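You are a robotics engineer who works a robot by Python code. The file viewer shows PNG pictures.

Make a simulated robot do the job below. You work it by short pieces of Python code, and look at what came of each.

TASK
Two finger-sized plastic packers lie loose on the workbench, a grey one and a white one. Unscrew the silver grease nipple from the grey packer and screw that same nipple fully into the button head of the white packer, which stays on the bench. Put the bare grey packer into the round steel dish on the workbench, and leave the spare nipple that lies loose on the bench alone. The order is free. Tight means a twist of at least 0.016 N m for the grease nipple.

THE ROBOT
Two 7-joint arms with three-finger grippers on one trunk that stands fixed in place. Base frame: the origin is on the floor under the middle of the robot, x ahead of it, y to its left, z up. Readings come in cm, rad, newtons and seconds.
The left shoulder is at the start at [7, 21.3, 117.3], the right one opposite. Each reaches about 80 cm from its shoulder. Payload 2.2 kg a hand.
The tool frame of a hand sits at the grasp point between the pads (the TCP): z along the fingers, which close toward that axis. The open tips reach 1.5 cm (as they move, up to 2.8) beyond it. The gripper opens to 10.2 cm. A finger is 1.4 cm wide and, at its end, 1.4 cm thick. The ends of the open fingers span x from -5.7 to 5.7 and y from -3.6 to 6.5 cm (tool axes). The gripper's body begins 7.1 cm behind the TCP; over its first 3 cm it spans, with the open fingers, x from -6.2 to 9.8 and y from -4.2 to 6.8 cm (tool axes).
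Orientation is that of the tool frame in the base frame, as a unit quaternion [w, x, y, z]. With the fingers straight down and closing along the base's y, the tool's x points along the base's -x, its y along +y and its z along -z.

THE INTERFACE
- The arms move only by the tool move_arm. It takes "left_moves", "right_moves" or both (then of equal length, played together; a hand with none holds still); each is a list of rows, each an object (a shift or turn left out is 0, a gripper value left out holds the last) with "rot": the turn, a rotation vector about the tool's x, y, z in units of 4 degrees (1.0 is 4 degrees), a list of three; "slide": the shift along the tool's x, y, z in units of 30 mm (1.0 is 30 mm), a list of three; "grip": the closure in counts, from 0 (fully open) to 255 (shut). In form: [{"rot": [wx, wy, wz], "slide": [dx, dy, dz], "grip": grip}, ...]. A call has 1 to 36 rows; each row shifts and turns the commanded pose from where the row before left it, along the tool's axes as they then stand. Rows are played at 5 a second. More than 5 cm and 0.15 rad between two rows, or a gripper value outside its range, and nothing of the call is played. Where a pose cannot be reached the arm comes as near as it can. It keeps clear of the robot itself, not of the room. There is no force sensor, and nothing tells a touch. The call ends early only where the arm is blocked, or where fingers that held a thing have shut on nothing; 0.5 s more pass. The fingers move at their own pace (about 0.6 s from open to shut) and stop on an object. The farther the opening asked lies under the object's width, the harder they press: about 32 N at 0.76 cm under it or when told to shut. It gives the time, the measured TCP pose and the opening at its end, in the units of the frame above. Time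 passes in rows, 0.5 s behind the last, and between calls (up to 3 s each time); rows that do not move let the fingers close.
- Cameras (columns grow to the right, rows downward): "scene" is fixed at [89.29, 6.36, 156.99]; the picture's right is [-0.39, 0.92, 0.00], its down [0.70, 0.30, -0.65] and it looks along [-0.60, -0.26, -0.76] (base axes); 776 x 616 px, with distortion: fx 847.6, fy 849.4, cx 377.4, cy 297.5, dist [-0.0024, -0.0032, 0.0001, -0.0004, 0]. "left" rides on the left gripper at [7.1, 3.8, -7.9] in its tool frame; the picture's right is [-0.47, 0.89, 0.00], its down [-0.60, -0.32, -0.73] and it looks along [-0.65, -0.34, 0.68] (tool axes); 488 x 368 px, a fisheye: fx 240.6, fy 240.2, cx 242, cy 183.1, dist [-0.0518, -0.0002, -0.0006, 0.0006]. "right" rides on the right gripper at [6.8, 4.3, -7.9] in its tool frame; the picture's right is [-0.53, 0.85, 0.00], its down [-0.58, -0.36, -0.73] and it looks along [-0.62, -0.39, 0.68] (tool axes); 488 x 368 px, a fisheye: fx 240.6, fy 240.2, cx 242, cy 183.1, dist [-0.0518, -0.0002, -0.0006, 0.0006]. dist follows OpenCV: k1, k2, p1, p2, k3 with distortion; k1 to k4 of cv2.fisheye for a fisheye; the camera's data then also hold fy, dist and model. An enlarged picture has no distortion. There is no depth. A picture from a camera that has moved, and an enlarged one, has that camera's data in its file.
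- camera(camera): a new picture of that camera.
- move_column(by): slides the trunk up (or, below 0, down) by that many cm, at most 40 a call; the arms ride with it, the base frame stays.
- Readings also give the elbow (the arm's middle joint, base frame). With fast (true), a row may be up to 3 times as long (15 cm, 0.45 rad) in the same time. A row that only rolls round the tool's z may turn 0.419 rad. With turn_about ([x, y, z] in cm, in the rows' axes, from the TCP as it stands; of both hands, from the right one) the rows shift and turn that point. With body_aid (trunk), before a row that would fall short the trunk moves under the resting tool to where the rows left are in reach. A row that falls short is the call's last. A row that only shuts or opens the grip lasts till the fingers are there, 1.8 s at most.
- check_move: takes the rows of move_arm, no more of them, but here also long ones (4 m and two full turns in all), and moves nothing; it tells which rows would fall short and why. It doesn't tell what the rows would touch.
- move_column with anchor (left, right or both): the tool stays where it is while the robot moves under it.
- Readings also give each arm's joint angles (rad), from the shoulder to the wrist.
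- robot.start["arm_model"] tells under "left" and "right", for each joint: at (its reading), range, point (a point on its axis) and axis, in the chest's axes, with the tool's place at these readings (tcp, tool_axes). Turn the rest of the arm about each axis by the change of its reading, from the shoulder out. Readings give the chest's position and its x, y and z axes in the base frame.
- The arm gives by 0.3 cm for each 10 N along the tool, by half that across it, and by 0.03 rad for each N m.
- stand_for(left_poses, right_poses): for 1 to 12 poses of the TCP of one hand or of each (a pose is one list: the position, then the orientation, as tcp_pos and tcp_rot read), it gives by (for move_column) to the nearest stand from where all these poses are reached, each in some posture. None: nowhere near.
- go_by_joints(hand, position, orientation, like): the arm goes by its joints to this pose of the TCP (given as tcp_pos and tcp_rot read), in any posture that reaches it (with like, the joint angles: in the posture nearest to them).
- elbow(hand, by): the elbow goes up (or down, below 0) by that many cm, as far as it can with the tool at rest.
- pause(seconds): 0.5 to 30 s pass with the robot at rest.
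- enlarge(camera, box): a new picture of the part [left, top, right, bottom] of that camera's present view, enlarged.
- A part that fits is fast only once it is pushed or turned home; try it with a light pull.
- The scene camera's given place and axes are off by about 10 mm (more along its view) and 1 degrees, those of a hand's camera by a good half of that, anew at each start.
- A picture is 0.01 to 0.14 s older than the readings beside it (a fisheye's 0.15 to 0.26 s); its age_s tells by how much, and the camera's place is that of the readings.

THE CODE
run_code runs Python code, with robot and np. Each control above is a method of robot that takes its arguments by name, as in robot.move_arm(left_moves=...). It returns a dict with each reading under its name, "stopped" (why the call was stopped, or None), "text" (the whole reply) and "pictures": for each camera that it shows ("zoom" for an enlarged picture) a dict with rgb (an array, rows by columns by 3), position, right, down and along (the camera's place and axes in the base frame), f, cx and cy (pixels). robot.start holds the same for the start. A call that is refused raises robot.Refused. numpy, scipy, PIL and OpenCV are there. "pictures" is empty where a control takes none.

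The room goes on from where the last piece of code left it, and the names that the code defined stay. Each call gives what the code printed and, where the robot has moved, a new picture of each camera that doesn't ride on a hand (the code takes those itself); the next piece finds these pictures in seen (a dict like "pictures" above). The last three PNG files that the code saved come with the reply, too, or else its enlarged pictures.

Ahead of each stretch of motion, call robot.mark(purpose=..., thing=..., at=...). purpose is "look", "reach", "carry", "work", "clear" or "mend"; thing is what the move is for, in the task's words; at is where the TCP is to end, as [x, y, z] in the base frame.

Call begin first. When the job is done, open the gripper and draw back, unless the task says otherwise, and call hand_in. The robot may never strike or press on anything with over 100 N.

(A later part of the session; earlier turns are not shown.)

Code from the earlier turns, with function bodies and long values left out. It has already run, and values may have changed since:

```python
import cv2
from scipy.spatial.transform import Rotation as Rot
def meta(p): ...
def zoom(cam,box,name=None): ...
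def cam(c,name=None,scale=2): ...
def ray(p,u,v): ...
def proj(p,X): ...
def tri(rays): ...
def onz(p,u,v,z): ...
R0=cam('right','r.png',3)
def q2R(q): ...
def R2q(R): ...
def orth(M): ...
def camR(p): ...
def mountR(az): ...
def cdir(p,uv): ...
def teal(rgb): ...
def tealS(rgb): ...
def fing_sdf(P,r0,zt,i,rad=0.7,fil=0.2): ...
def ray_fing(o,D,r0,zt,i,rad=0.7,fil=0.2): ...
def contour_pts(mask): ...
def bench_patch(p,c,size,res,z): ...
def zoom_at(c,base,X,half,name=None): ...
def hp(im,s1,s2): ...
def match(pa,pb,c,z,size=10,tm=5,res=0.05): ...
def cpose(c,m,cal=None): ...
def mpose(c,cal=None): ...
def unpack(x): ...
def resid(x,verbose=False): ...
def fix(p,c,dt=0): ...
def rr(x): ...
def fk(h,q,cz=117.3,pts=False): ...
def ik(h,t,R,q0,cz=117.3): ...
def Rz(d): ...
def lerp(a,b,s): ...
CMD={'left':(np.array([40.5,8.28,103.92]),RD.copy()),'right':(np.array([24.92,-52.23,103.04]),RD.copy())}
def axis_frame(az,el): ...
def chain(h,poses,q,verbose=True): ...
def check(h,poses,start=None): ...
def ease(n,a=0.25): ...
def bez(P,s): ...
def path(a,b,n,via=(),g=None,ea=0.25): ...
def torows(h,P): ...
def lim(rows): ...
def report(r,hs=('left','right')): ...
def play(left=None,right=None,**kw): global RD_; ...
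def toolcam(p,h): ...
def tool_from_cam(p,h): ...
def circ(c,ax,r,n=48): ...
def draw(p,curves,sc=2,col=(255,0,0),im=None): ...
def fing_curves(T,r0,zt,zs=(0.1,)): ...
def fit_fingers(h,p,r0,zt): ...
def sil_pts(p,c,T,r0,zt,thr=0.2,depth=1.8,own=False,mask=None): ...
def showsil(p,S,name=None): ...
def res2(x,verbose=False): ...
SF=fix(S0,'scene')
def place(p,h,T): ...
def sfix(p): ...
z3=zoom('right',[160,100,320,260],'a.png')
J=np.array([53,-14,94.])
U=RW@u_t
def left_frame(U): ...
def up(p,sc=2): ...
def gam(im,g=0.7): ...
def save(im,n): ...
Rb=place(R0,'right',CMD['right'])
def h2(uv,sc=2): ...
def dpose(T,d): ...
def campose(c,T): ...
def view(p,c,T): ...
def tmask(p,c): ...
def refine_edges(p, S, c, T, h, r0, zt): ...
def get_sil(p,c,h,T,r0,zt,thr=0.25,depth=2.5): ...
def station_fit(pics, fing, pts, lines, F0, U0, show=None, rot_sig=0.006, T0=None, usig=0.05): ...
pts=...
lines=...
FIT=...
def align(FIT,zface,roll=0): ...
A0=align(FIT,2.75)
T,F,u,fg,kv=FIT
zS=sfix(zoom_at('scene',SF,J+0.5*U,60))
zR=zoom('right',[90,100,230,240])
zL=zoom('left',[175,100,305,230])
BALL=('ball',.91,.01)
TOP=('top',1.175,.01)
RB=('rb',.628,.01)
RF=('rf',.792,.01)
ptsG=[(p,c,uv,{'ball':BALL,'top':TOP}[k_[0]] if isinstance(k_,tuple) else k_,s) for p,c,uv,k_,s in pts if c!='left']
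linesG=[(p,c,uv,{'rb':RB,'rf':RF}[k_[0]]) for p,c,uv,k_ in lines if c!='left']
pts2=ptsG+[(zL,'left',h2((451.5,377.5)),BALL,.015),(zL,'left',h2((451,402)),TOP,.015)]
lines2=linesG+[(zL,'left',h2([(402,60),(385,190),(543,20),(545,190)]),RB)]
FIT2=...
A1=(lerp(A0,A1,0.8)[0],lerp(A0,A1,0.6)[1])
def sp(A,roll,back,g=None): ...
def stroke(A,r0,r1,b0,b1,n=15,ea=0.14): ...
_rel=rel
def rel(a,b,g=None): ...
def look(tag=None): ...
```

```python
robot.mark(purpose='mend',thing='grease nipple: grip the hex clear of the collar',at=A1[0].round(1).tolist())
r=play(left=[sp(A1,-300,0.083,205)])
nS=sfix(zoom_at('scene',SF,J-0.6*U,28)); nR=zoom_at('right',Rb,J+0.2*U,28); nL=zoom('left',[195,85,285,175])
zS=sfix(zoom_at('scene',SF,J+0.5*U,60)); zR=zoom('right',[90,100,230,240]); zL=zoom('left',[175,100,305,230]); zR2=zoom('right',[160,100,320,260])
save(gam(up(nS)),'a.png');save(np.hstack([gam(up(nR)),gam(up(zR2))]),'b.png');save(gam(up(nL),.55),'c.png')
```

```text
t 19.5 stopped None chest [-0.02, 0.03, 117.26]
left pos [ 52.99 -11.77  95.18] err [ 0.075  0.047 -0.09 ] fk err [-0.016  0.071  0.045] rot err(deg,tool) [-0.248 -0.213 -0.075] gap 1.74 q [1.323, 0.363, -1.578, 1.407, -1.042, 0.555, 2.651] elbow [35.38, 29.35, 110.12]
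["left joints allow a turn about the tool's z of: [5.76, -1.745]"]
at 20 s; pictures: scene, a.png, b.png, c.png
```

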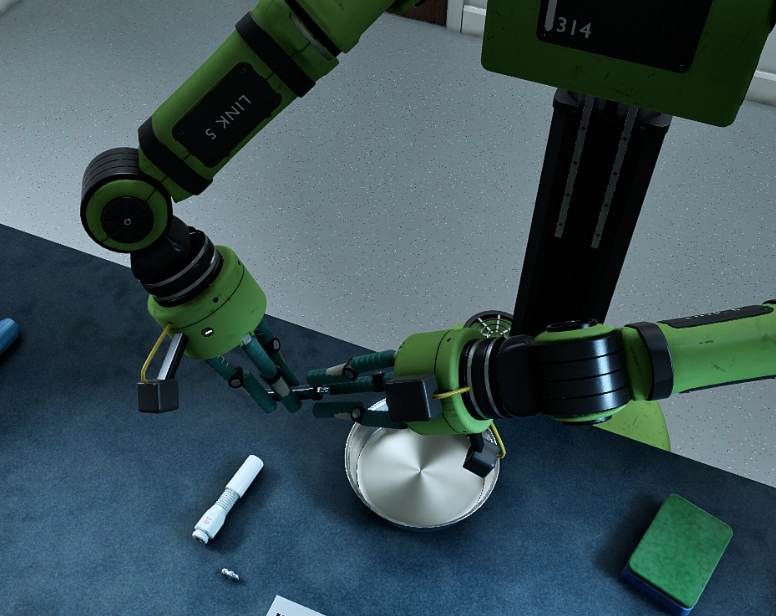

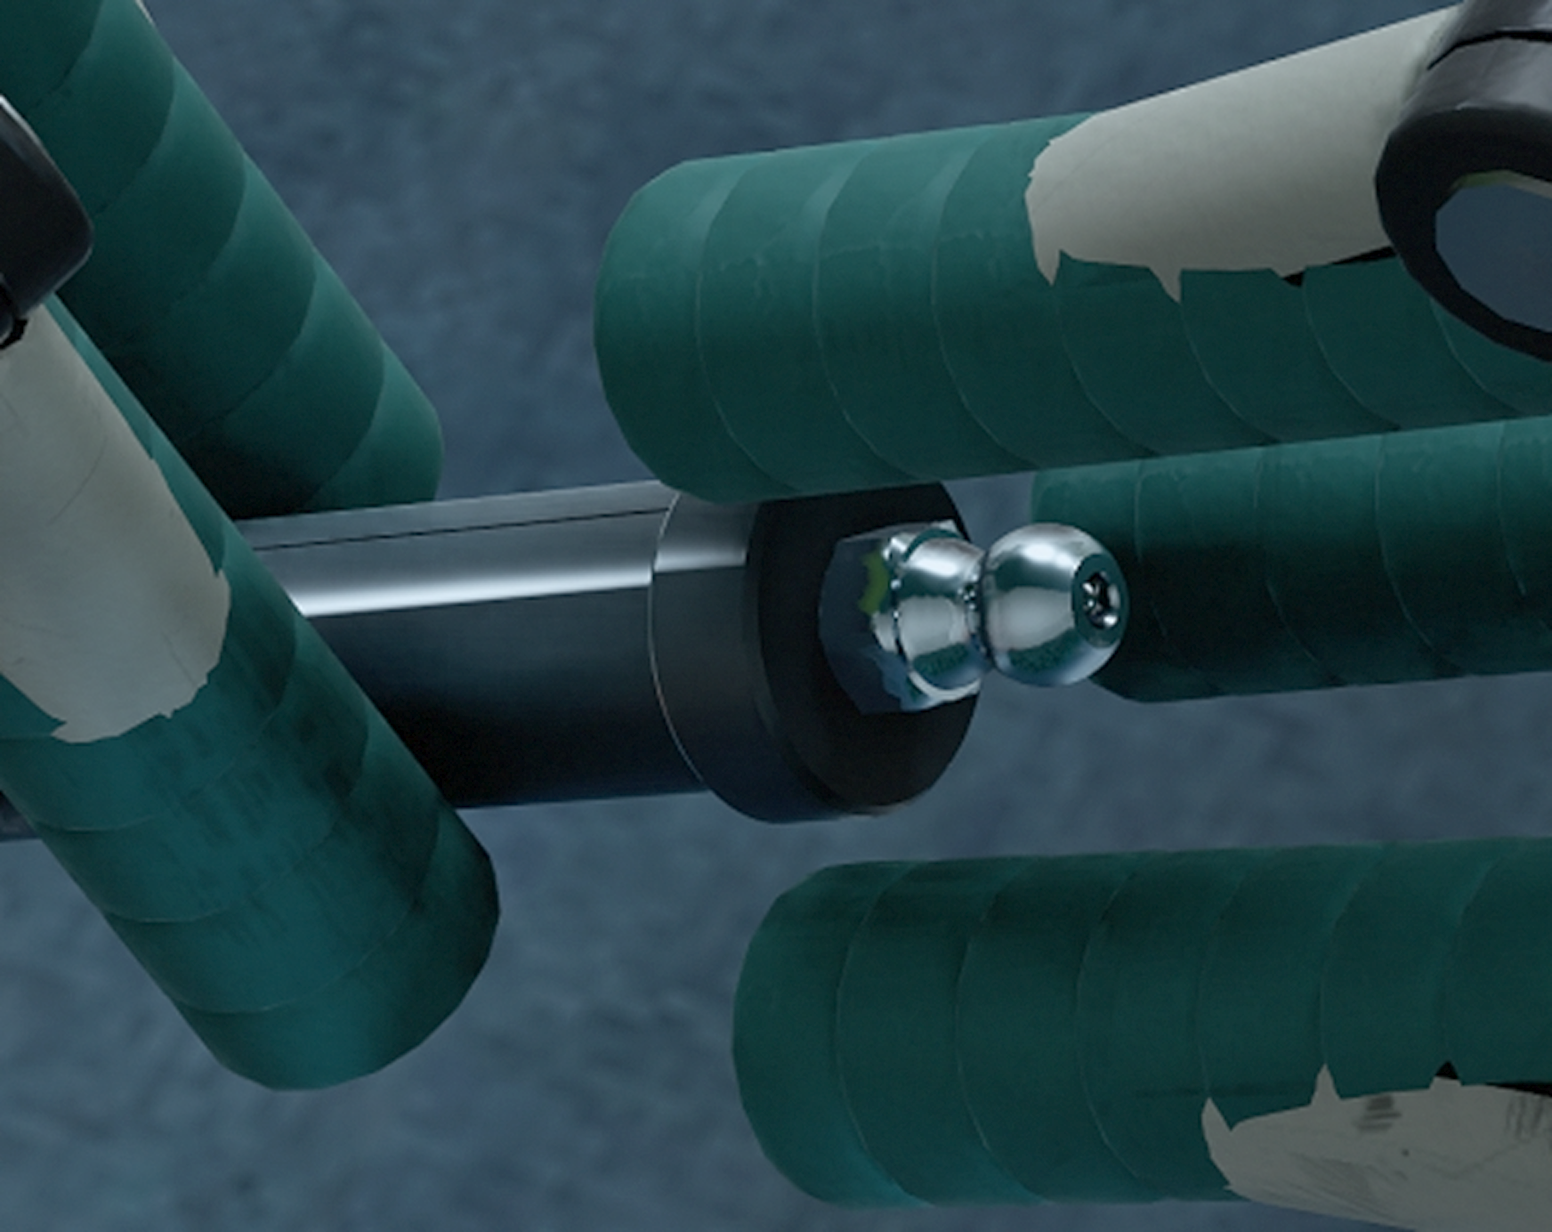

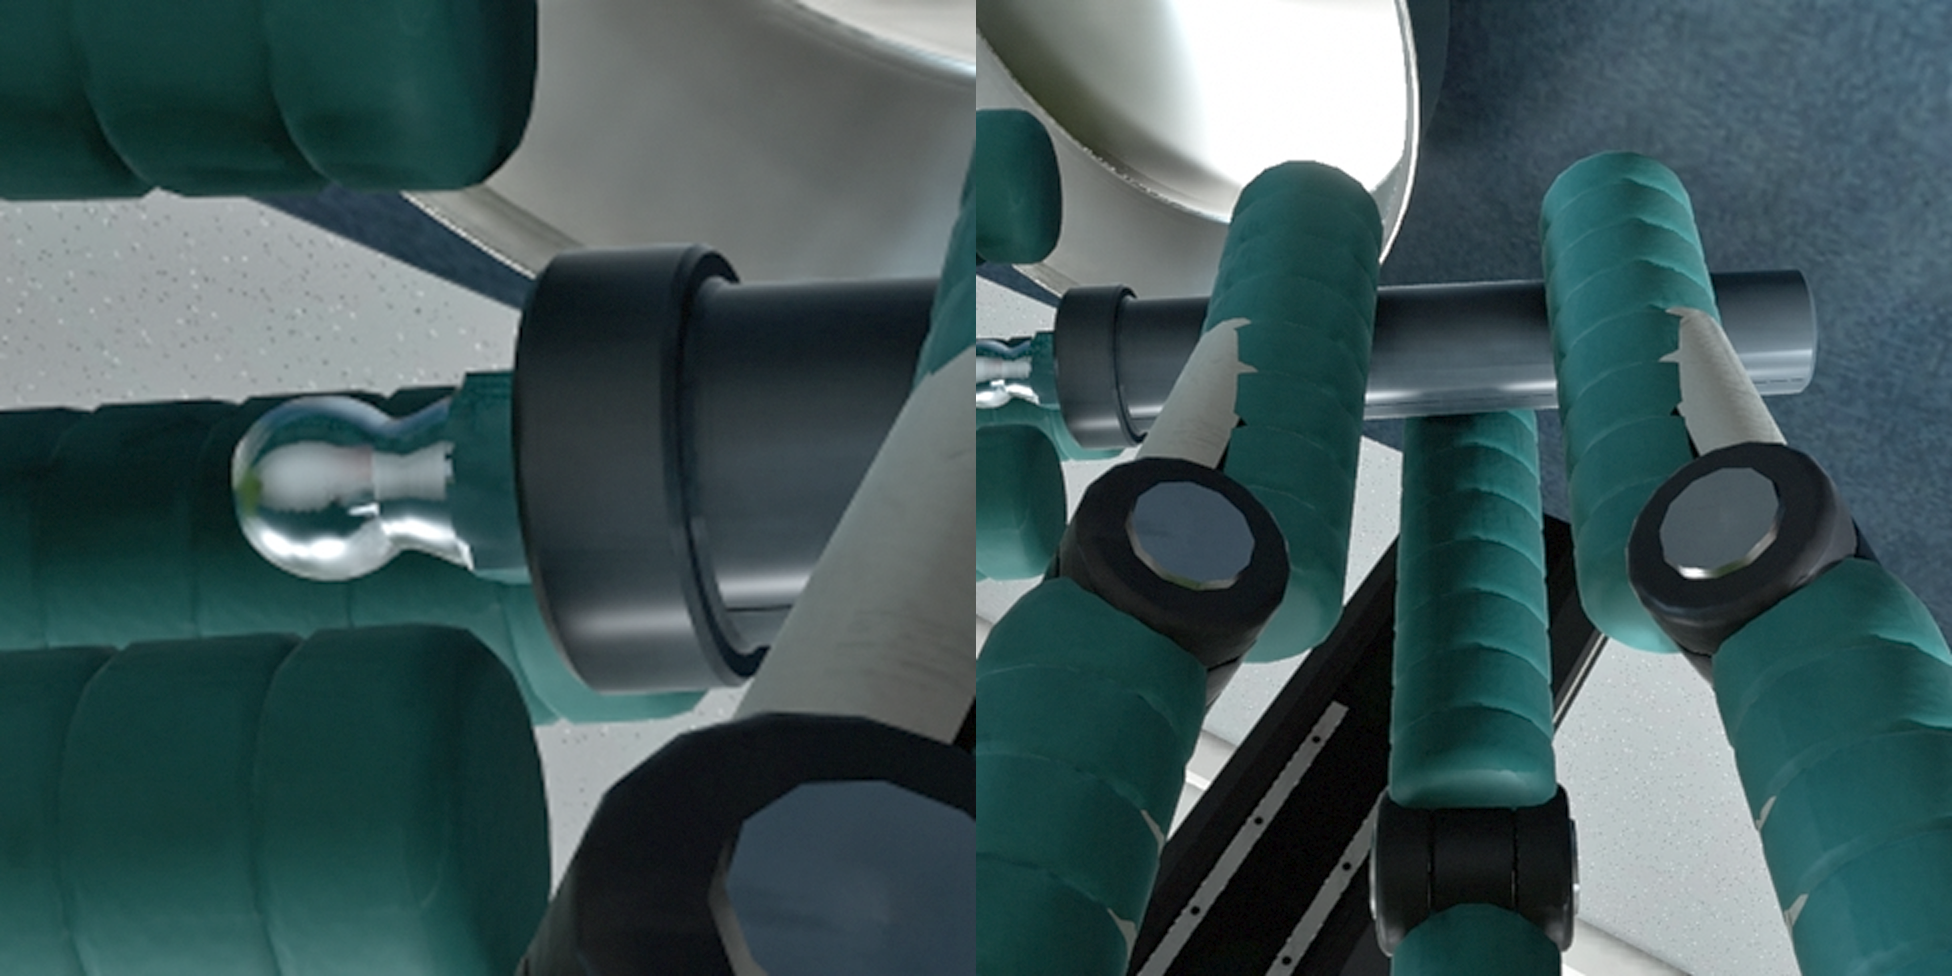

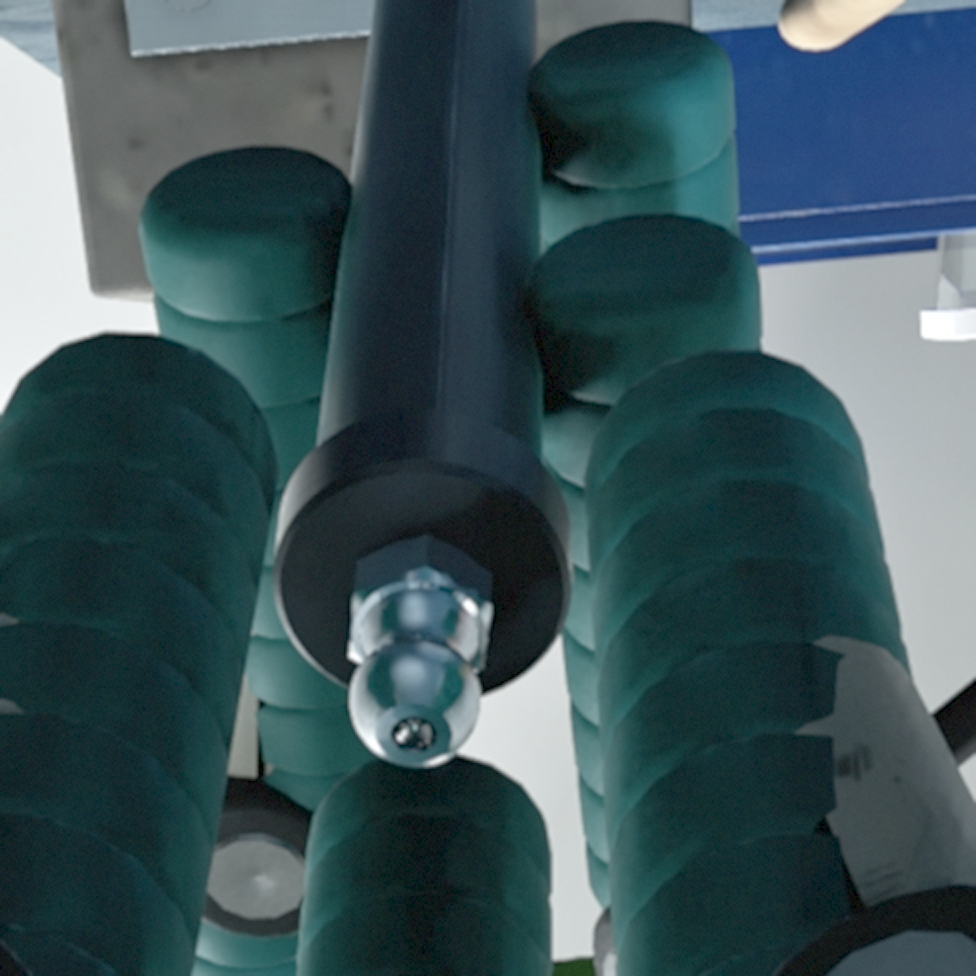

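```python
pts3=[(nS,'scene',h2((1050,604)),BALL,.012),(nS,'scene',h2((1099,601)),TOP,.012),(nS,'scene',h2((869,620)),0,.025),(nR,'right',h2((324,488)),BALL,.015),(nL,'left',h2((414.5,703)),BALL,.012),(nL,'left',h2((413,734)),TOP,.012),(nL,'left',h2((423,588)),0,.03)]
lines3=[(nS,'scene',h2([(240,521),(650,482),(460,808),(700,793)]),RB),(nR,'right',h2([(745,283),(930,280)]),RB),(nR,'right',h2([(580,249),(690,244),(605,692),(720,688)]),RF),(nL,'left',h2([(376,10),(316,440),(535,10),(542,440)]),RB),(zR2,'right',h2([(1730-976,271),(1795-976,269),(1750-976,397),(1800-976,393),(1400-976,286),(1400-976,417)]),RB)]
FIT3=station_fit([(zS,'scene','left'),(zS,'scene','right'),(zR,'right','left'),(zL,'left','left'),(nL,'left','right'),(zR2,'right','right')],{'left':(1.68,2.74),'right':(1.66,2.75)},pts3,lines3,F,u,show='fit.png')
A=align(FIT3,2.72); print('wanted - A1 in A1 axes',A1[1].T@(A[0]-A1[0]),A1[1].T@A[1][:,2])
```

```text
{'prior': (25, 0.21, 2.0), 'scene>left0': (224, 0.25, 2.5), 'scene>right1': (238, 0.21, 2.0), 'right>left2': (196, 0.36, 1.5), 'left>left3': (124, 0.56, 2.5), 'left>right4': (265, 0.45, 2.4), 'right>right5': (223, 0.31, 1.7), 'pts': (21, 0.17, 0.7), 'lines': (20, 1.0, 3.6)}
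dL [-0.025  0.199 -0.007 -0.001 -0.004 -0.001] dR [ 0.009 -0.139  0.02  -0.001  0.001 -0.002] {'left': array([1.694, 2.753]), 'right': array([1.639, 2.731])} {'ball': 0.915, 'rb': 0.618, 'rf': 0.79, 'top': 1.171}
face in left tool [-0.019 -0.061  2.812] axis [ 0.    -0.004 -1.   ] | in right tool [ 1.505 -3.467  2.195] [ 0.497 -0.867 -0.031]
wanted - A1 in A1 axes [ 0.053 -0.052  0.009] [-0.003  0.002  1.   ]
at 20 s; pictures: none, as the robot has not moved
```

```python
A2=(A1[0]+A1[1]@[0.035,-0.035,0],A1[1])
P=[]
for j,s in enumerate(ease(14,0.14)):
    P.append(sp(A2,-300+270*s,np.interp(j,[0,2,9,13],[0.15,0.24,0.24,0.11]),223 if j==5 else None))
P+=[sp(A2,-30,0.11),sp(A2,-30,0.11,255)]
r=play(left=P)
V0=look('a.png')
```

```text
t 23.4 stopped None chest [-0.02, 0.03, 117.26]
left pos [ 52.94 -11.77  95.23] err [ 0.065  0.042 -0.079] fk err [0.026 0.045 0.082] rot err(deg,tool) [-0.036 -0.167  0.16 ] gap 0.4 q [1.051, 0.307, -1.15, 1.408, -1.475, 0.831, -1.918] elbow [33.41, 27.81, 103.4]
["left joints allow a turn about the tool's z of: [1.047, -6.283]"]
at 23 s; pictures: scene, a.png
```

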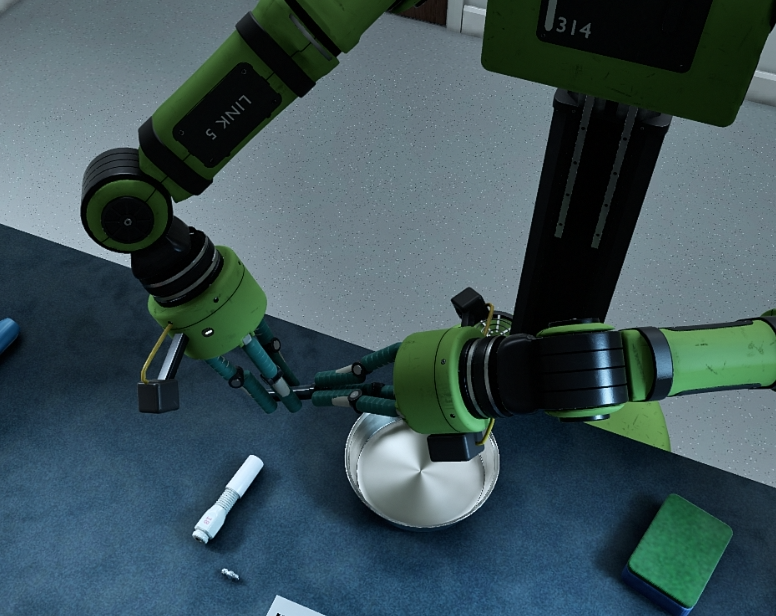

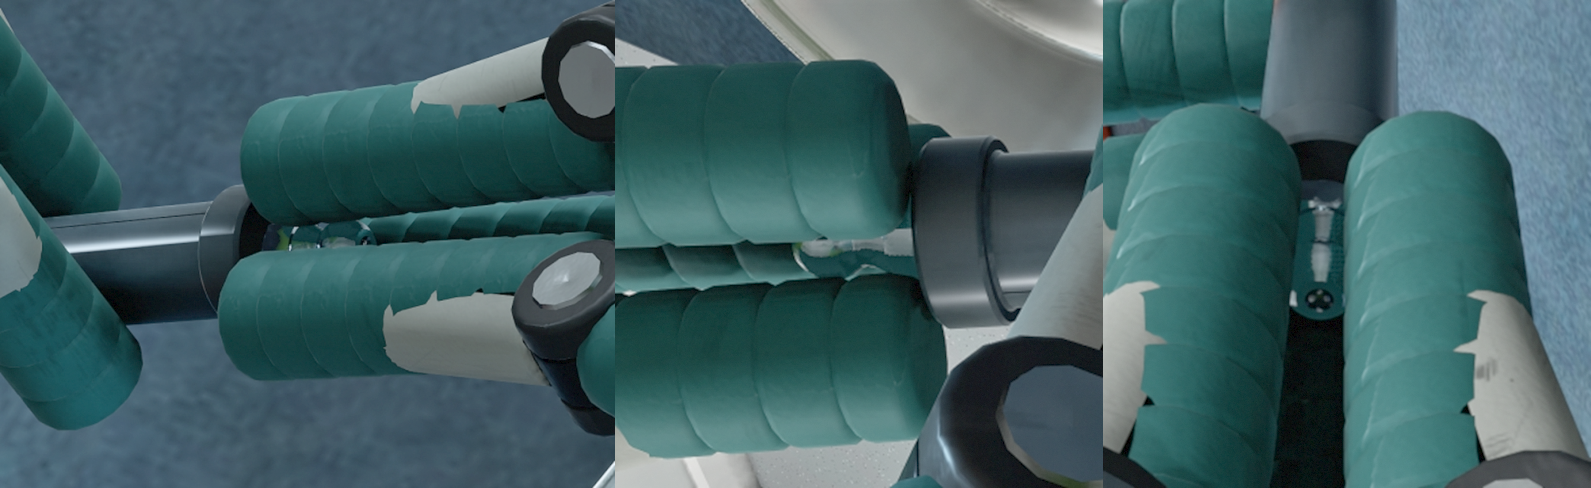

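```python
robot.mark(purpose='work',thing='grease nipple: unscrew it from the grey packer',at=A2[0].round(1).tolist())
r=play(left=stroke(A2,-30,-300,0.11,0.185,n=14))
def look(tag=None):
    a=sfix(zoom_at('scene',SF,J+0.3*U,20)); b=zoom_at('right',place(R0,'right',CMD['right']),J+0.2*U,28); c=zoom('left',[208,110,268,170])
    im=np.hstack([a['rgb'][:,80:696],cv2.resize(b['rgb'],(616,616),interpolation=cv2.INTER_CUBIC),cv2.resize(c['rgb'],(616,616),interpolation=cv2.INTER_CUBIC)])
    if tag: save(gam(im,.55),tag)
    return a,b,c
V1=look('a.png')
save(np.vstack([gam(up(nR),.55)[200:750],gam(up(V1[1]),.55)[200:750]]),'b.png')
```

```text
t 26.8 stopped None chest [-0.02, 0.03, 117.3]
left pos [ 52.9  -11.69  95.31] err [ 0.031  0.057 -0.037] fk err [0.049 0.106 0.012] rot err(deg,tool) [ 0.27  -0.173  0.003] gap 0.4 q [1.318, 0.365, -1.569, 1.405, -1.042, 0.564, 2.646] elbow [35.17, 29.5, 109.88]
["left joints allow a turn about the tool's z of: [5.76, -1.745]"]
at 27 s; pictures: scene, a.png, b.png
```

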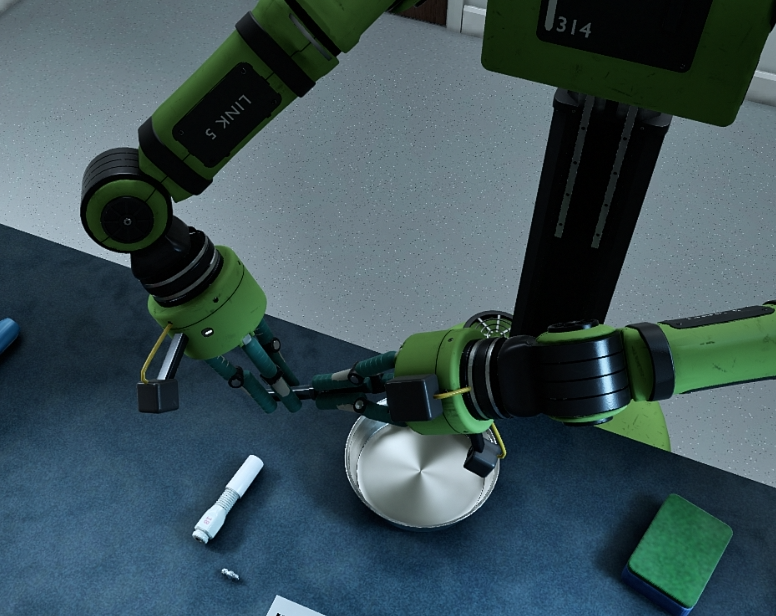

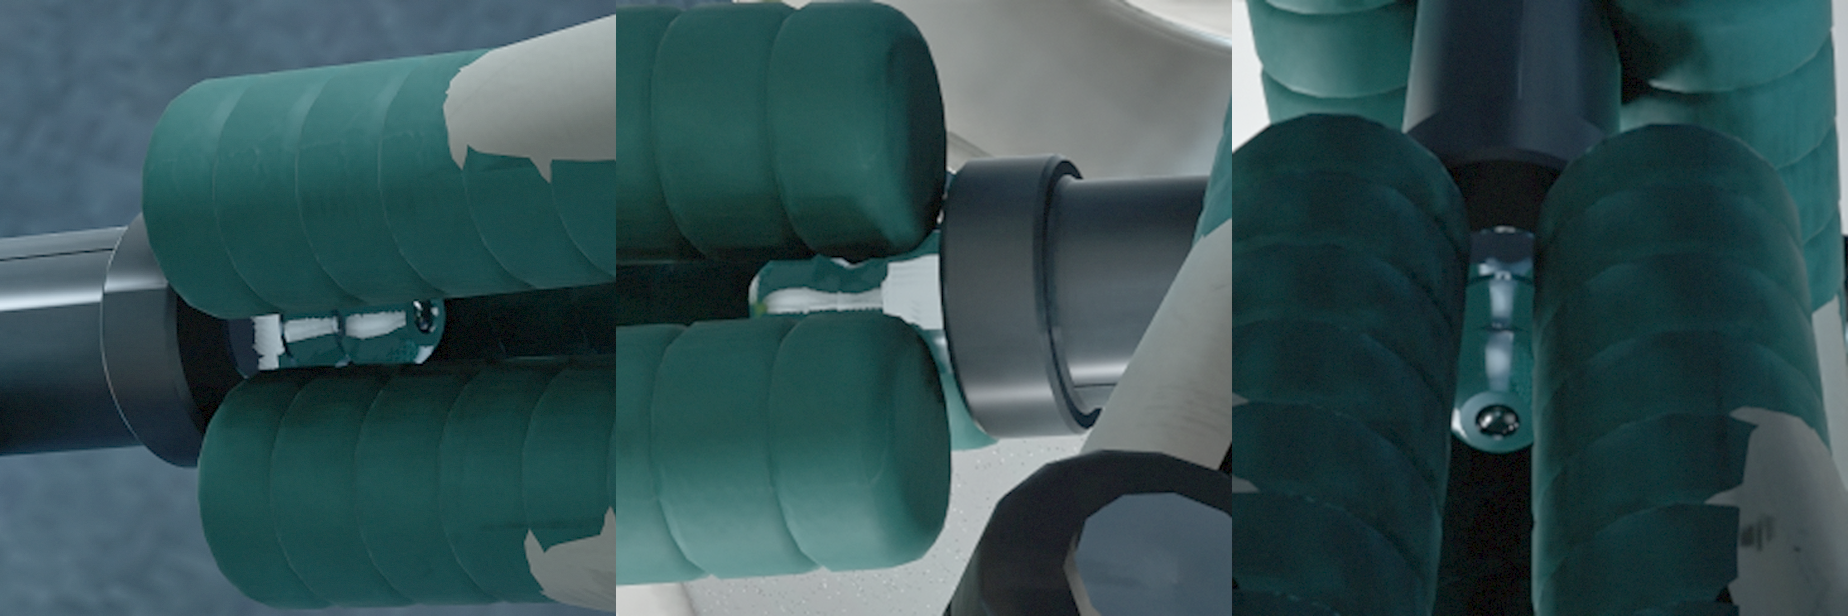

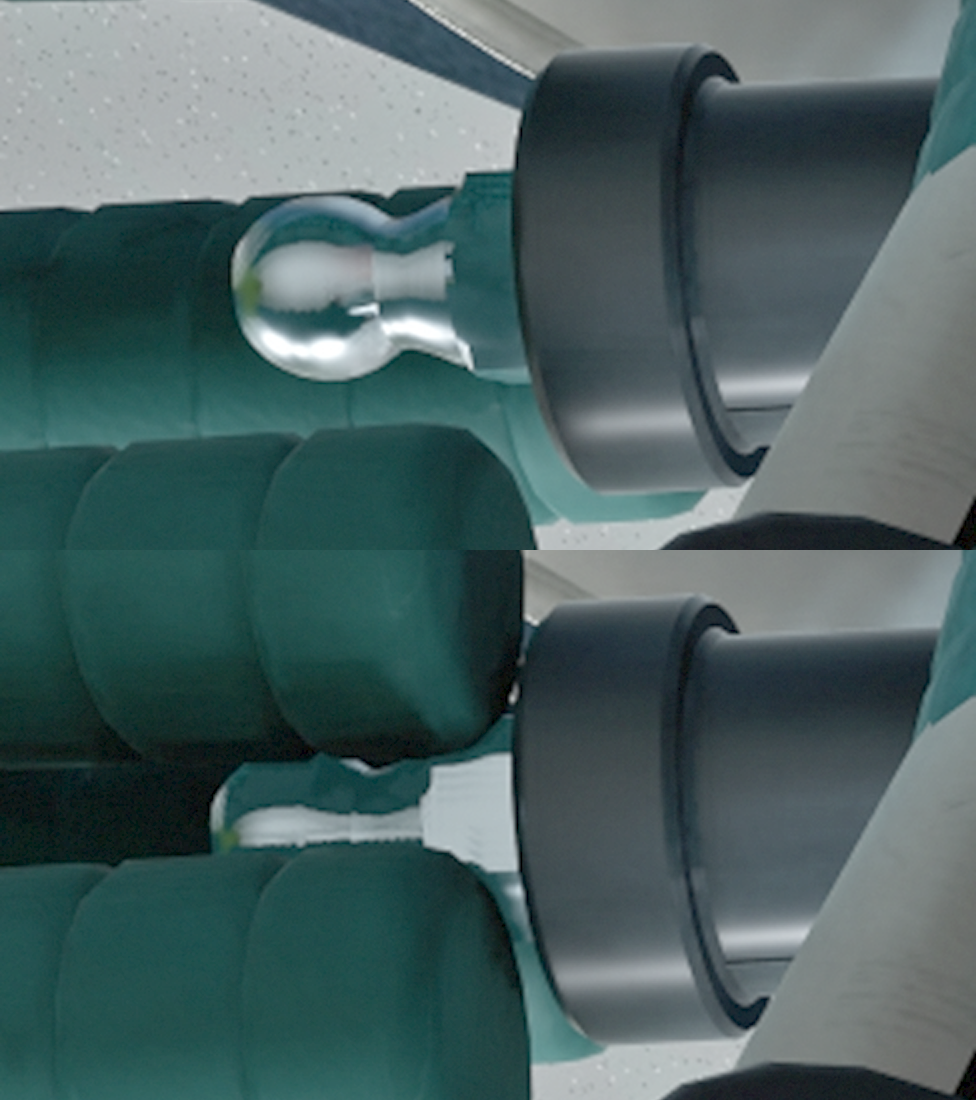

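```python
OUT=0.075; BK=0.185
def unscrew(deep,pull=0.08):
    global OUT,BK
    b=0.11+OUT-deep
    P=[sp(A2,-300,BK,220)]+stroke(A2,-300,0,BK,b)+[sp(A2,0,b),sp(A2,0,b,255)]
    P+=stroke(A2,0,-300,b,b+0.0833+pull)
    r=play(left=P); OUT+=0.0833; BK=b+0.0833+pull; return r
r=unscrew(0.03)
def ruler(V,out):
    T,F,u,_,_=FIT3; p=place(V[1],'right',T['right']); im=gam(up(V[1]),.55)
    return draw(p,[circ(F+u*(1.171+out),u,.19),circ(F-u*.03,u,.79)],im=im)[200:750]
V2=look('a.png'); save(np.vstack([ruler(V1,0.075),ruler(V2,OUT)]),'b.png')
```

```text
t 34.9 stopped None chest [0.03, -0.03, 117.23]
left pos [ 52.88 -11.66  95.52] err [ 0.021 -0.029  0.107] fk err [ 0.011  0.049 -0.063] rot err(deg,tool) [-0.027 -0.049 -0.117] gap 0.37 q [1.297, 0.367, -1.536, 1.41, -1.091, 0.583, 2.677] elbow [35.18, 29.45, 109.53]
["left joints allow a turn about the tool's z of: [5.76, -1.745]"]
at 35 s; pictures: scene, a.png, b.png
```

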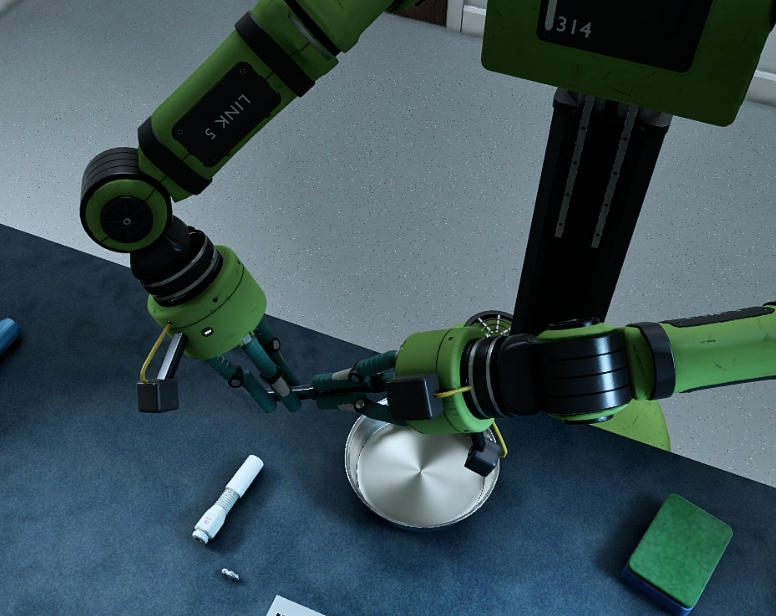

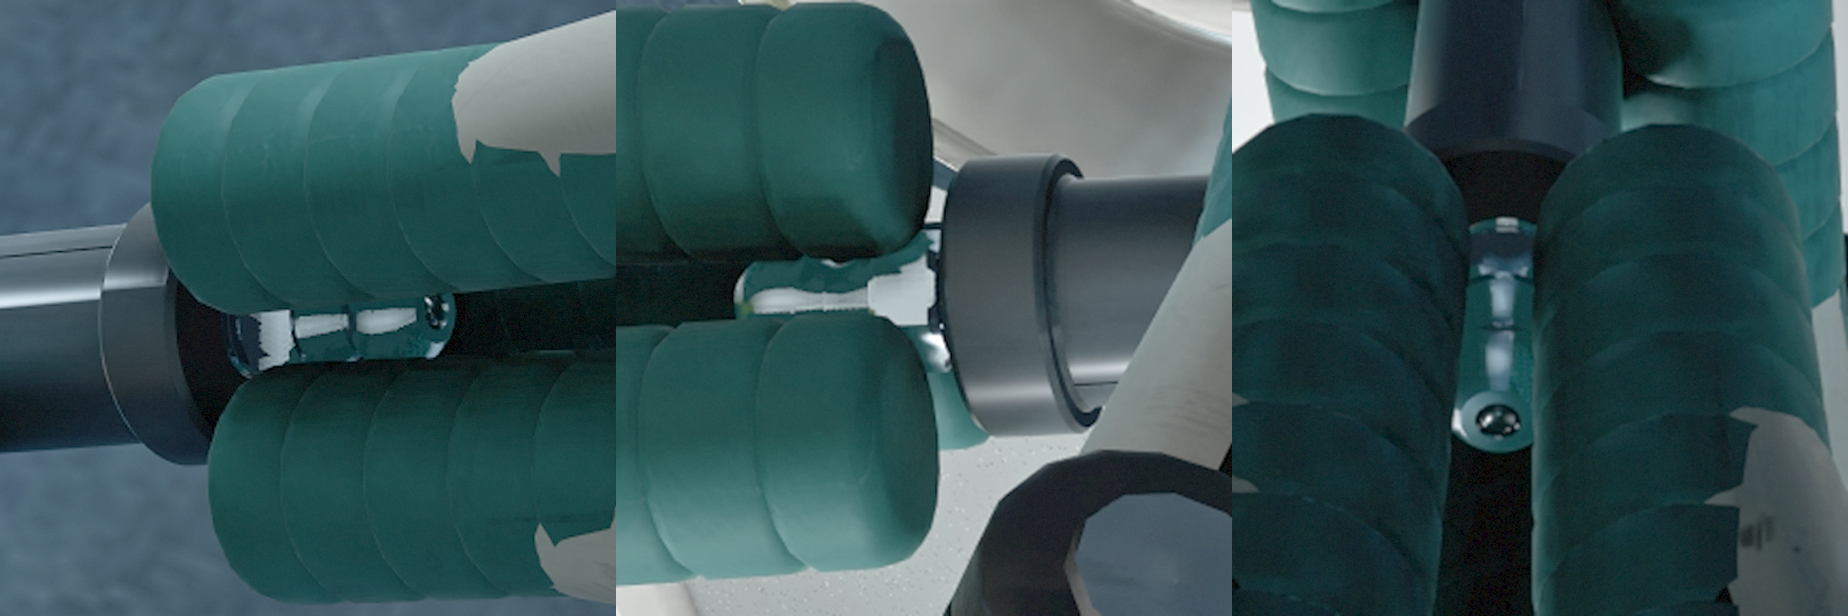

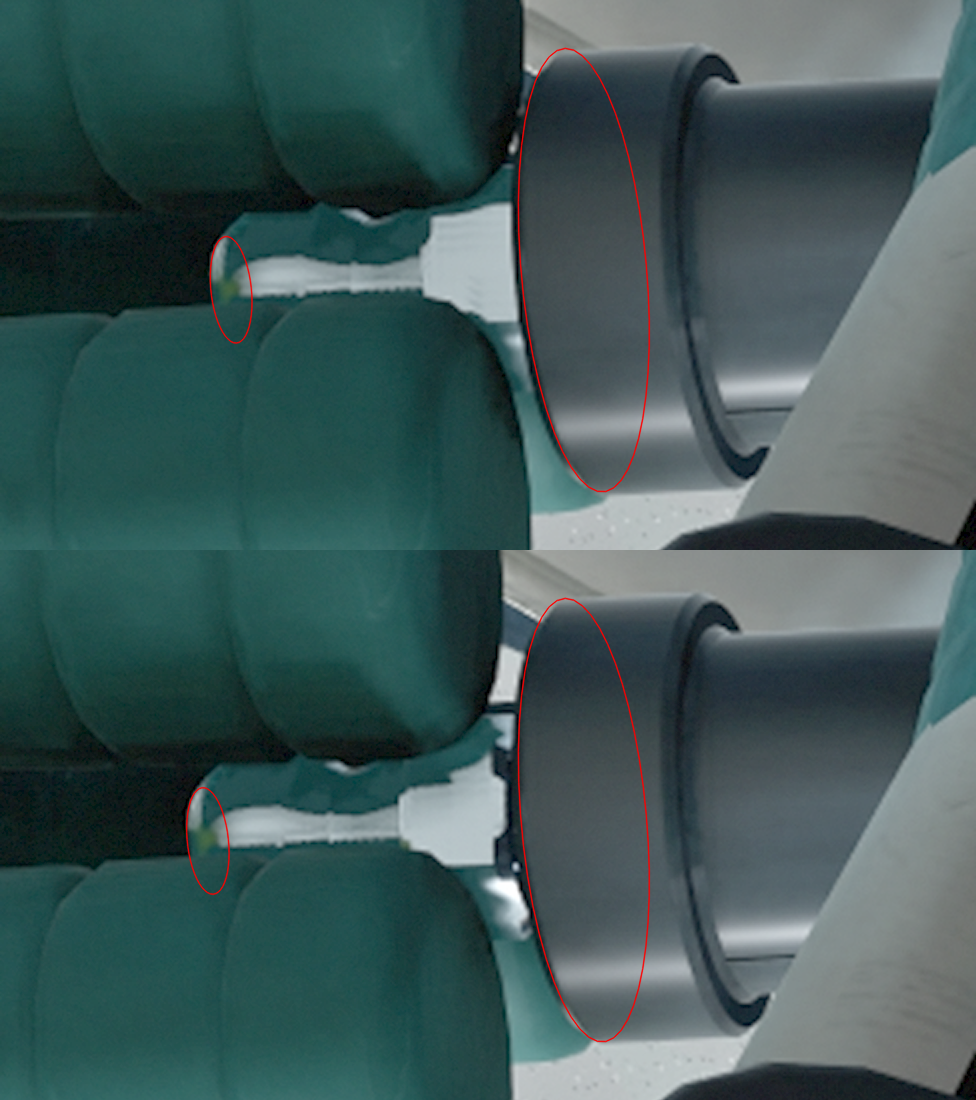

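```python
r=unscrew(0.08,0.1)
V3=look('a.png'); save(np.vstack([ruler(V2,OUT-.0833),ruler(V3,OUT)]),'b.png')
```

```text
t 42.8 stopped None chest [0.03, -0.04, 117.19]
left pos [ 52.93 -11.63  95.52] err [ 0.075 -0.045  0.081] fk err [ 0.069  0.004 -0.015] rot err(deg,tool) [0.173 0.141 0.143] gap 0.37 q [1.274, 0.363, -1.496, 1.403, -1.127, 0.614, 2.686] elbow [34.87, 29.4, 108.9]
["left joints allow a turn about the tool's z of: [5.76, -1.745]"]
at 43 s; pictures: scene, a.png, b.png
```

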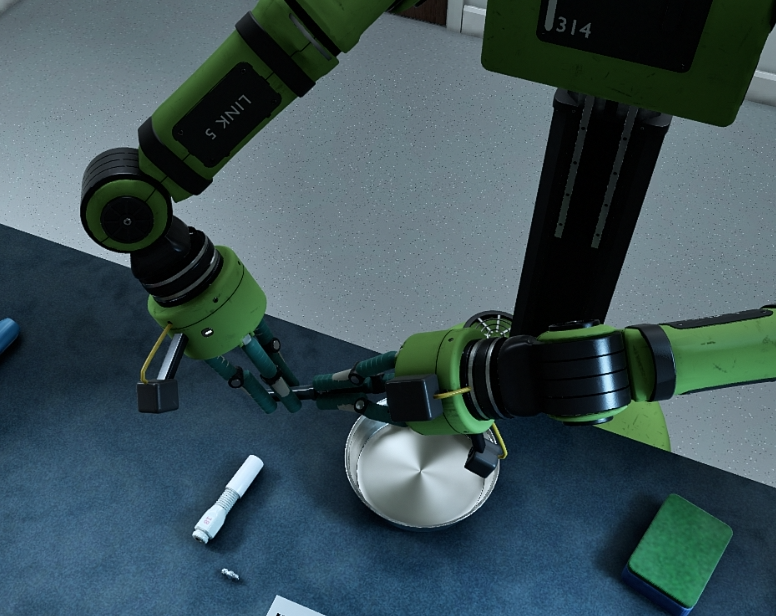

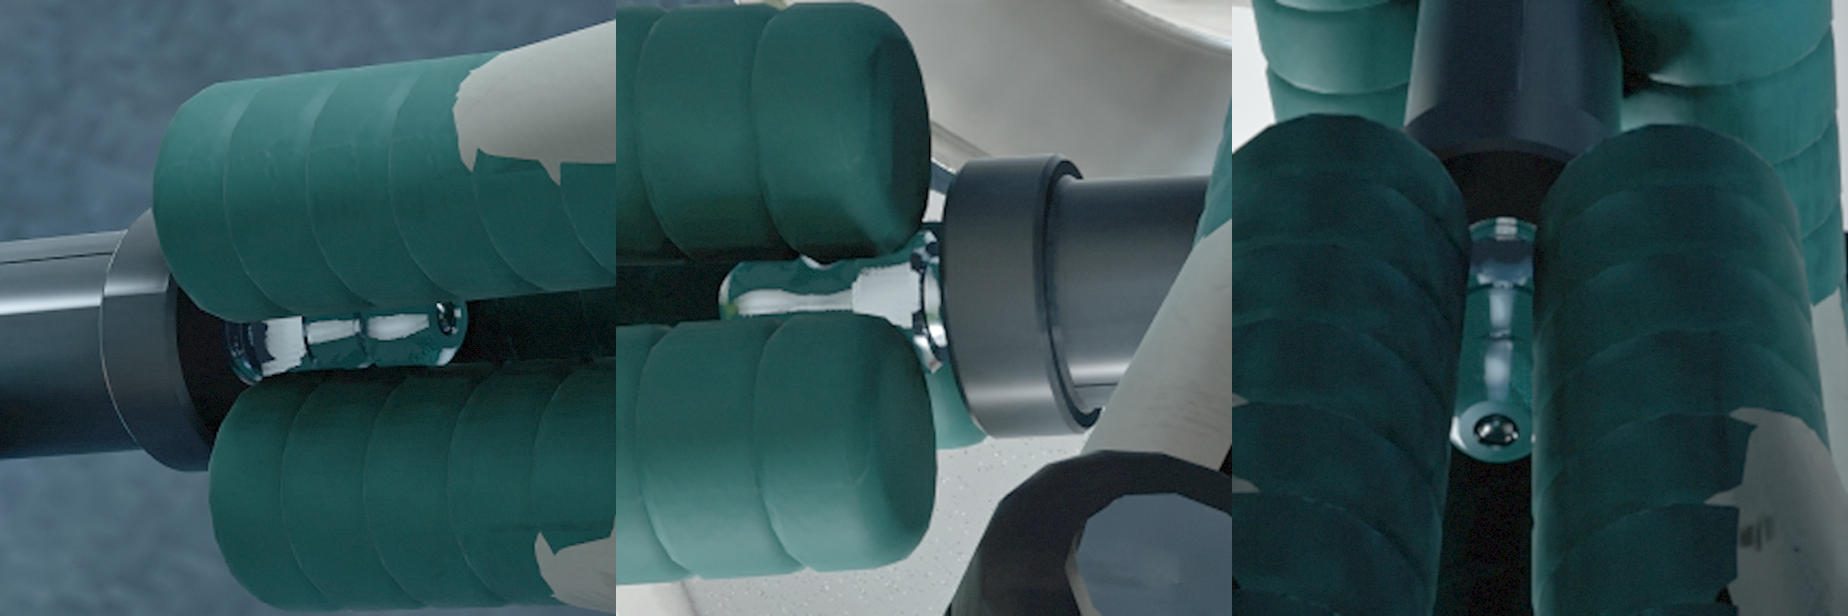

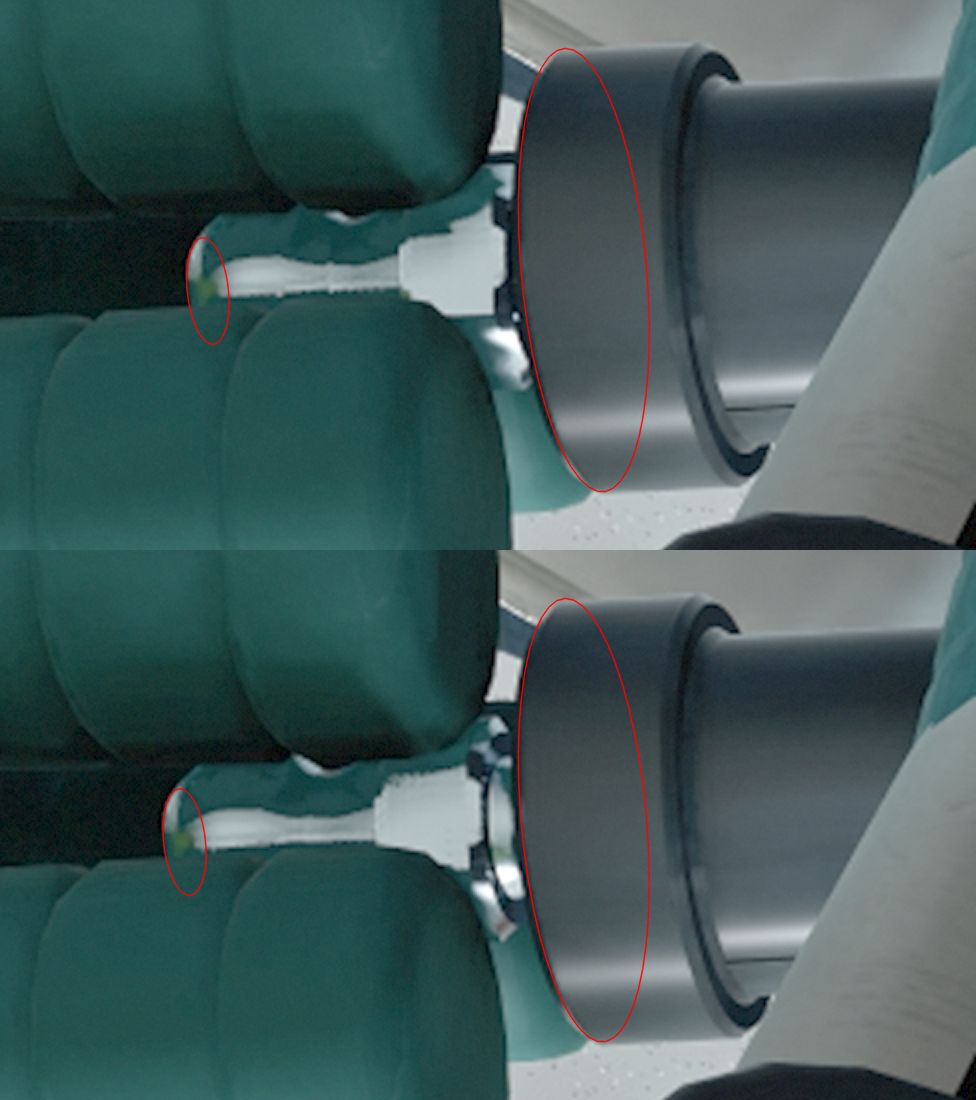

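```python
r=unscrew(0.07,0.12)
V4=look('a.png'); save(np.vstack([ruler(V3,OUT-.0833),ruler(V4,OUT)]),'b.png')
```

```text
t 51.0 stopped None chest [0.03, -0.03, 117.19]
left pos [ 52.86 -11.58  95.39] err [ 0.013 -0.093 -0.106] fk err [-0.039 -0.07  -0.069] rot err(deg,tool) [-0.021  0.07  -0.214] gap 0.37 q [1.272, 0.368, -1.496, 1.415, -1.14, 0.606, 2.704] elbow [34.9, 29.55, 108.88]
["left joints allow a turn about the tool's z of: [5.76, -1.745]"]
at 51 s; pictures: scene, a.png, b.png
```

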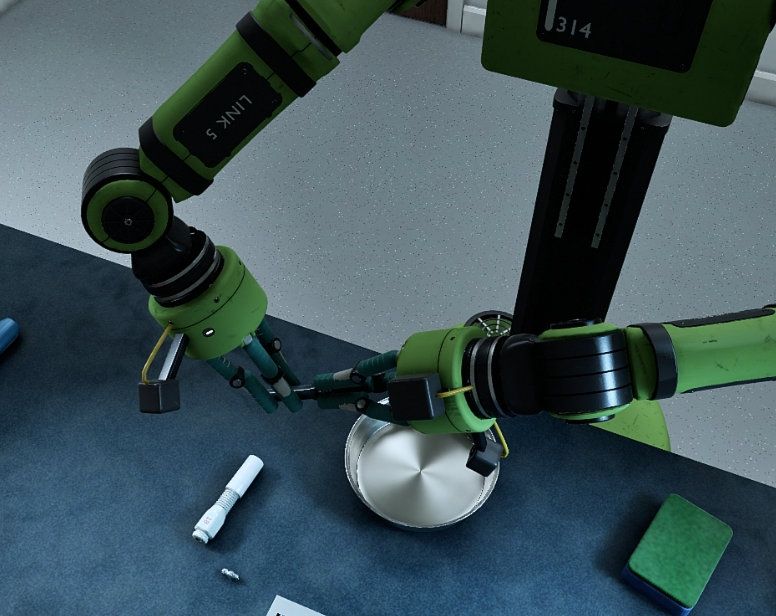

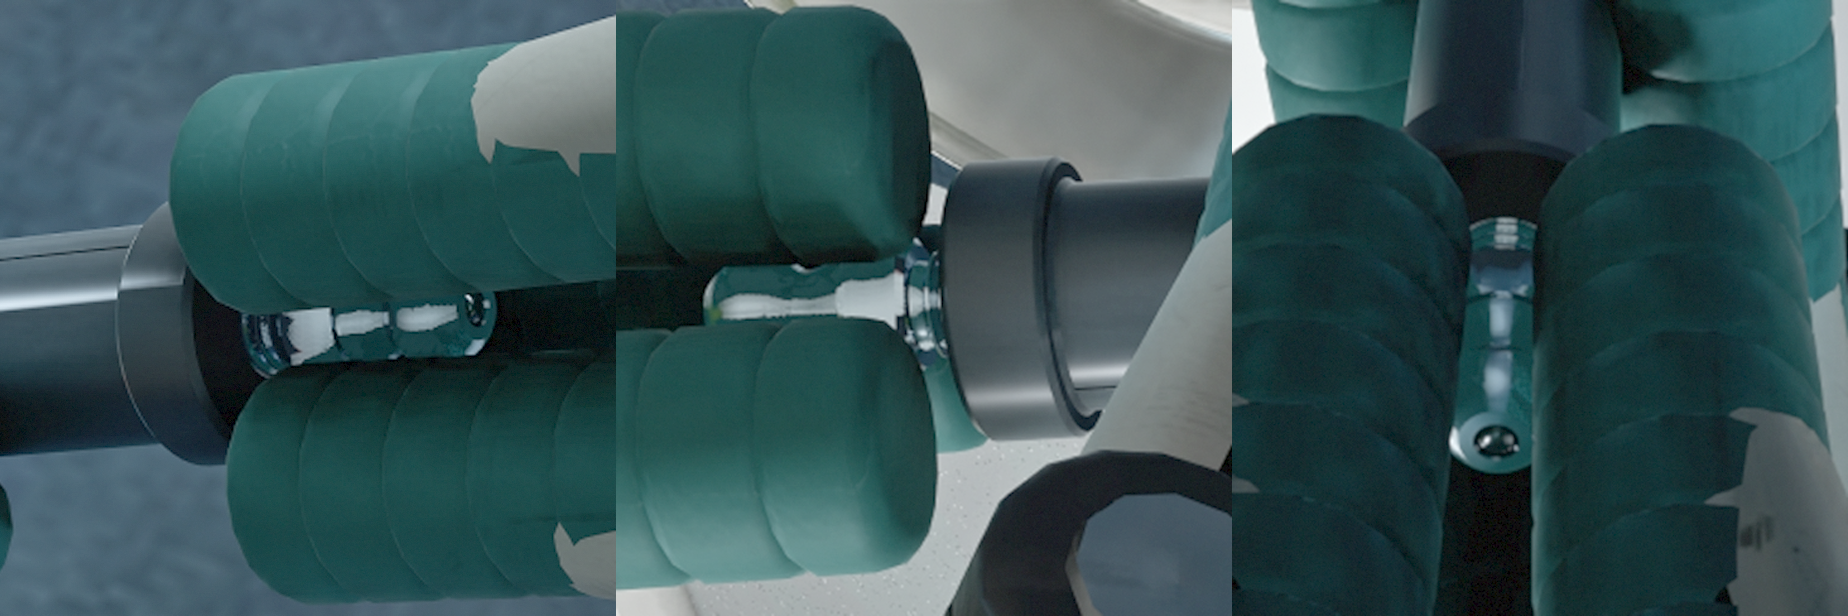

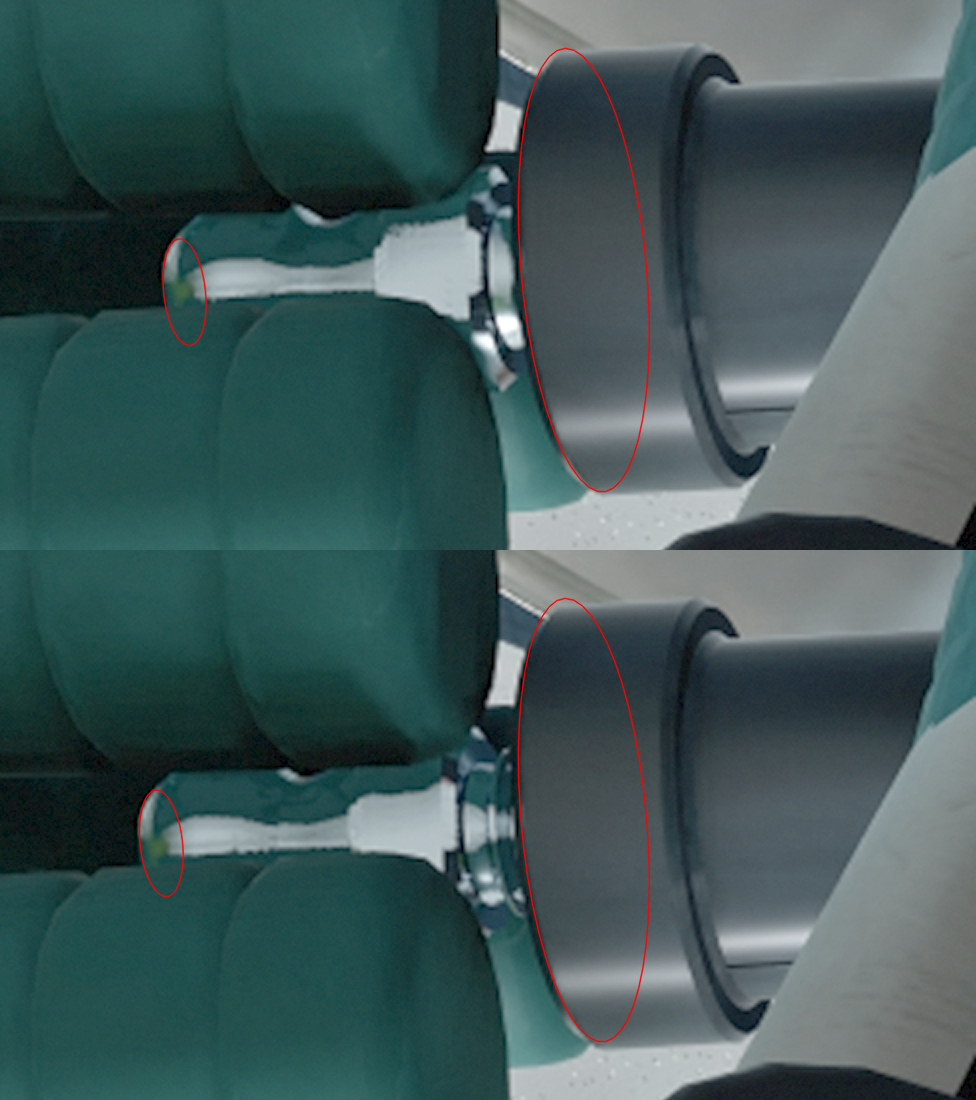

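```python
r=unscrew(0.0,0.12)
V5=look('a.png'); save(np.vstack([ruler(V4,OUT-.0833),ruler(V5,OUT)]),'b.png')
```

```text
t 59.0 stopped None chest [0.03, -0.03, 117.27]
left pos [ 52.91 -11.44  95.64] err [ 0.074 -0.085  0.068] fk err [ 0.116  0.097 -0.043] rot err(deg,tool) [ 0.058 -0.1   -0.15 ] gap 0.37 q [1.264, 0.374, -1.48, 1.415, -1.147, 0.618, 2.698] elbow [34.95, 29.69, 108.6]
["left joints allow a turn about the tool's z of: [5.76, -1.745]"]
at 59 s; pictures: scene, a.png, b.png
```

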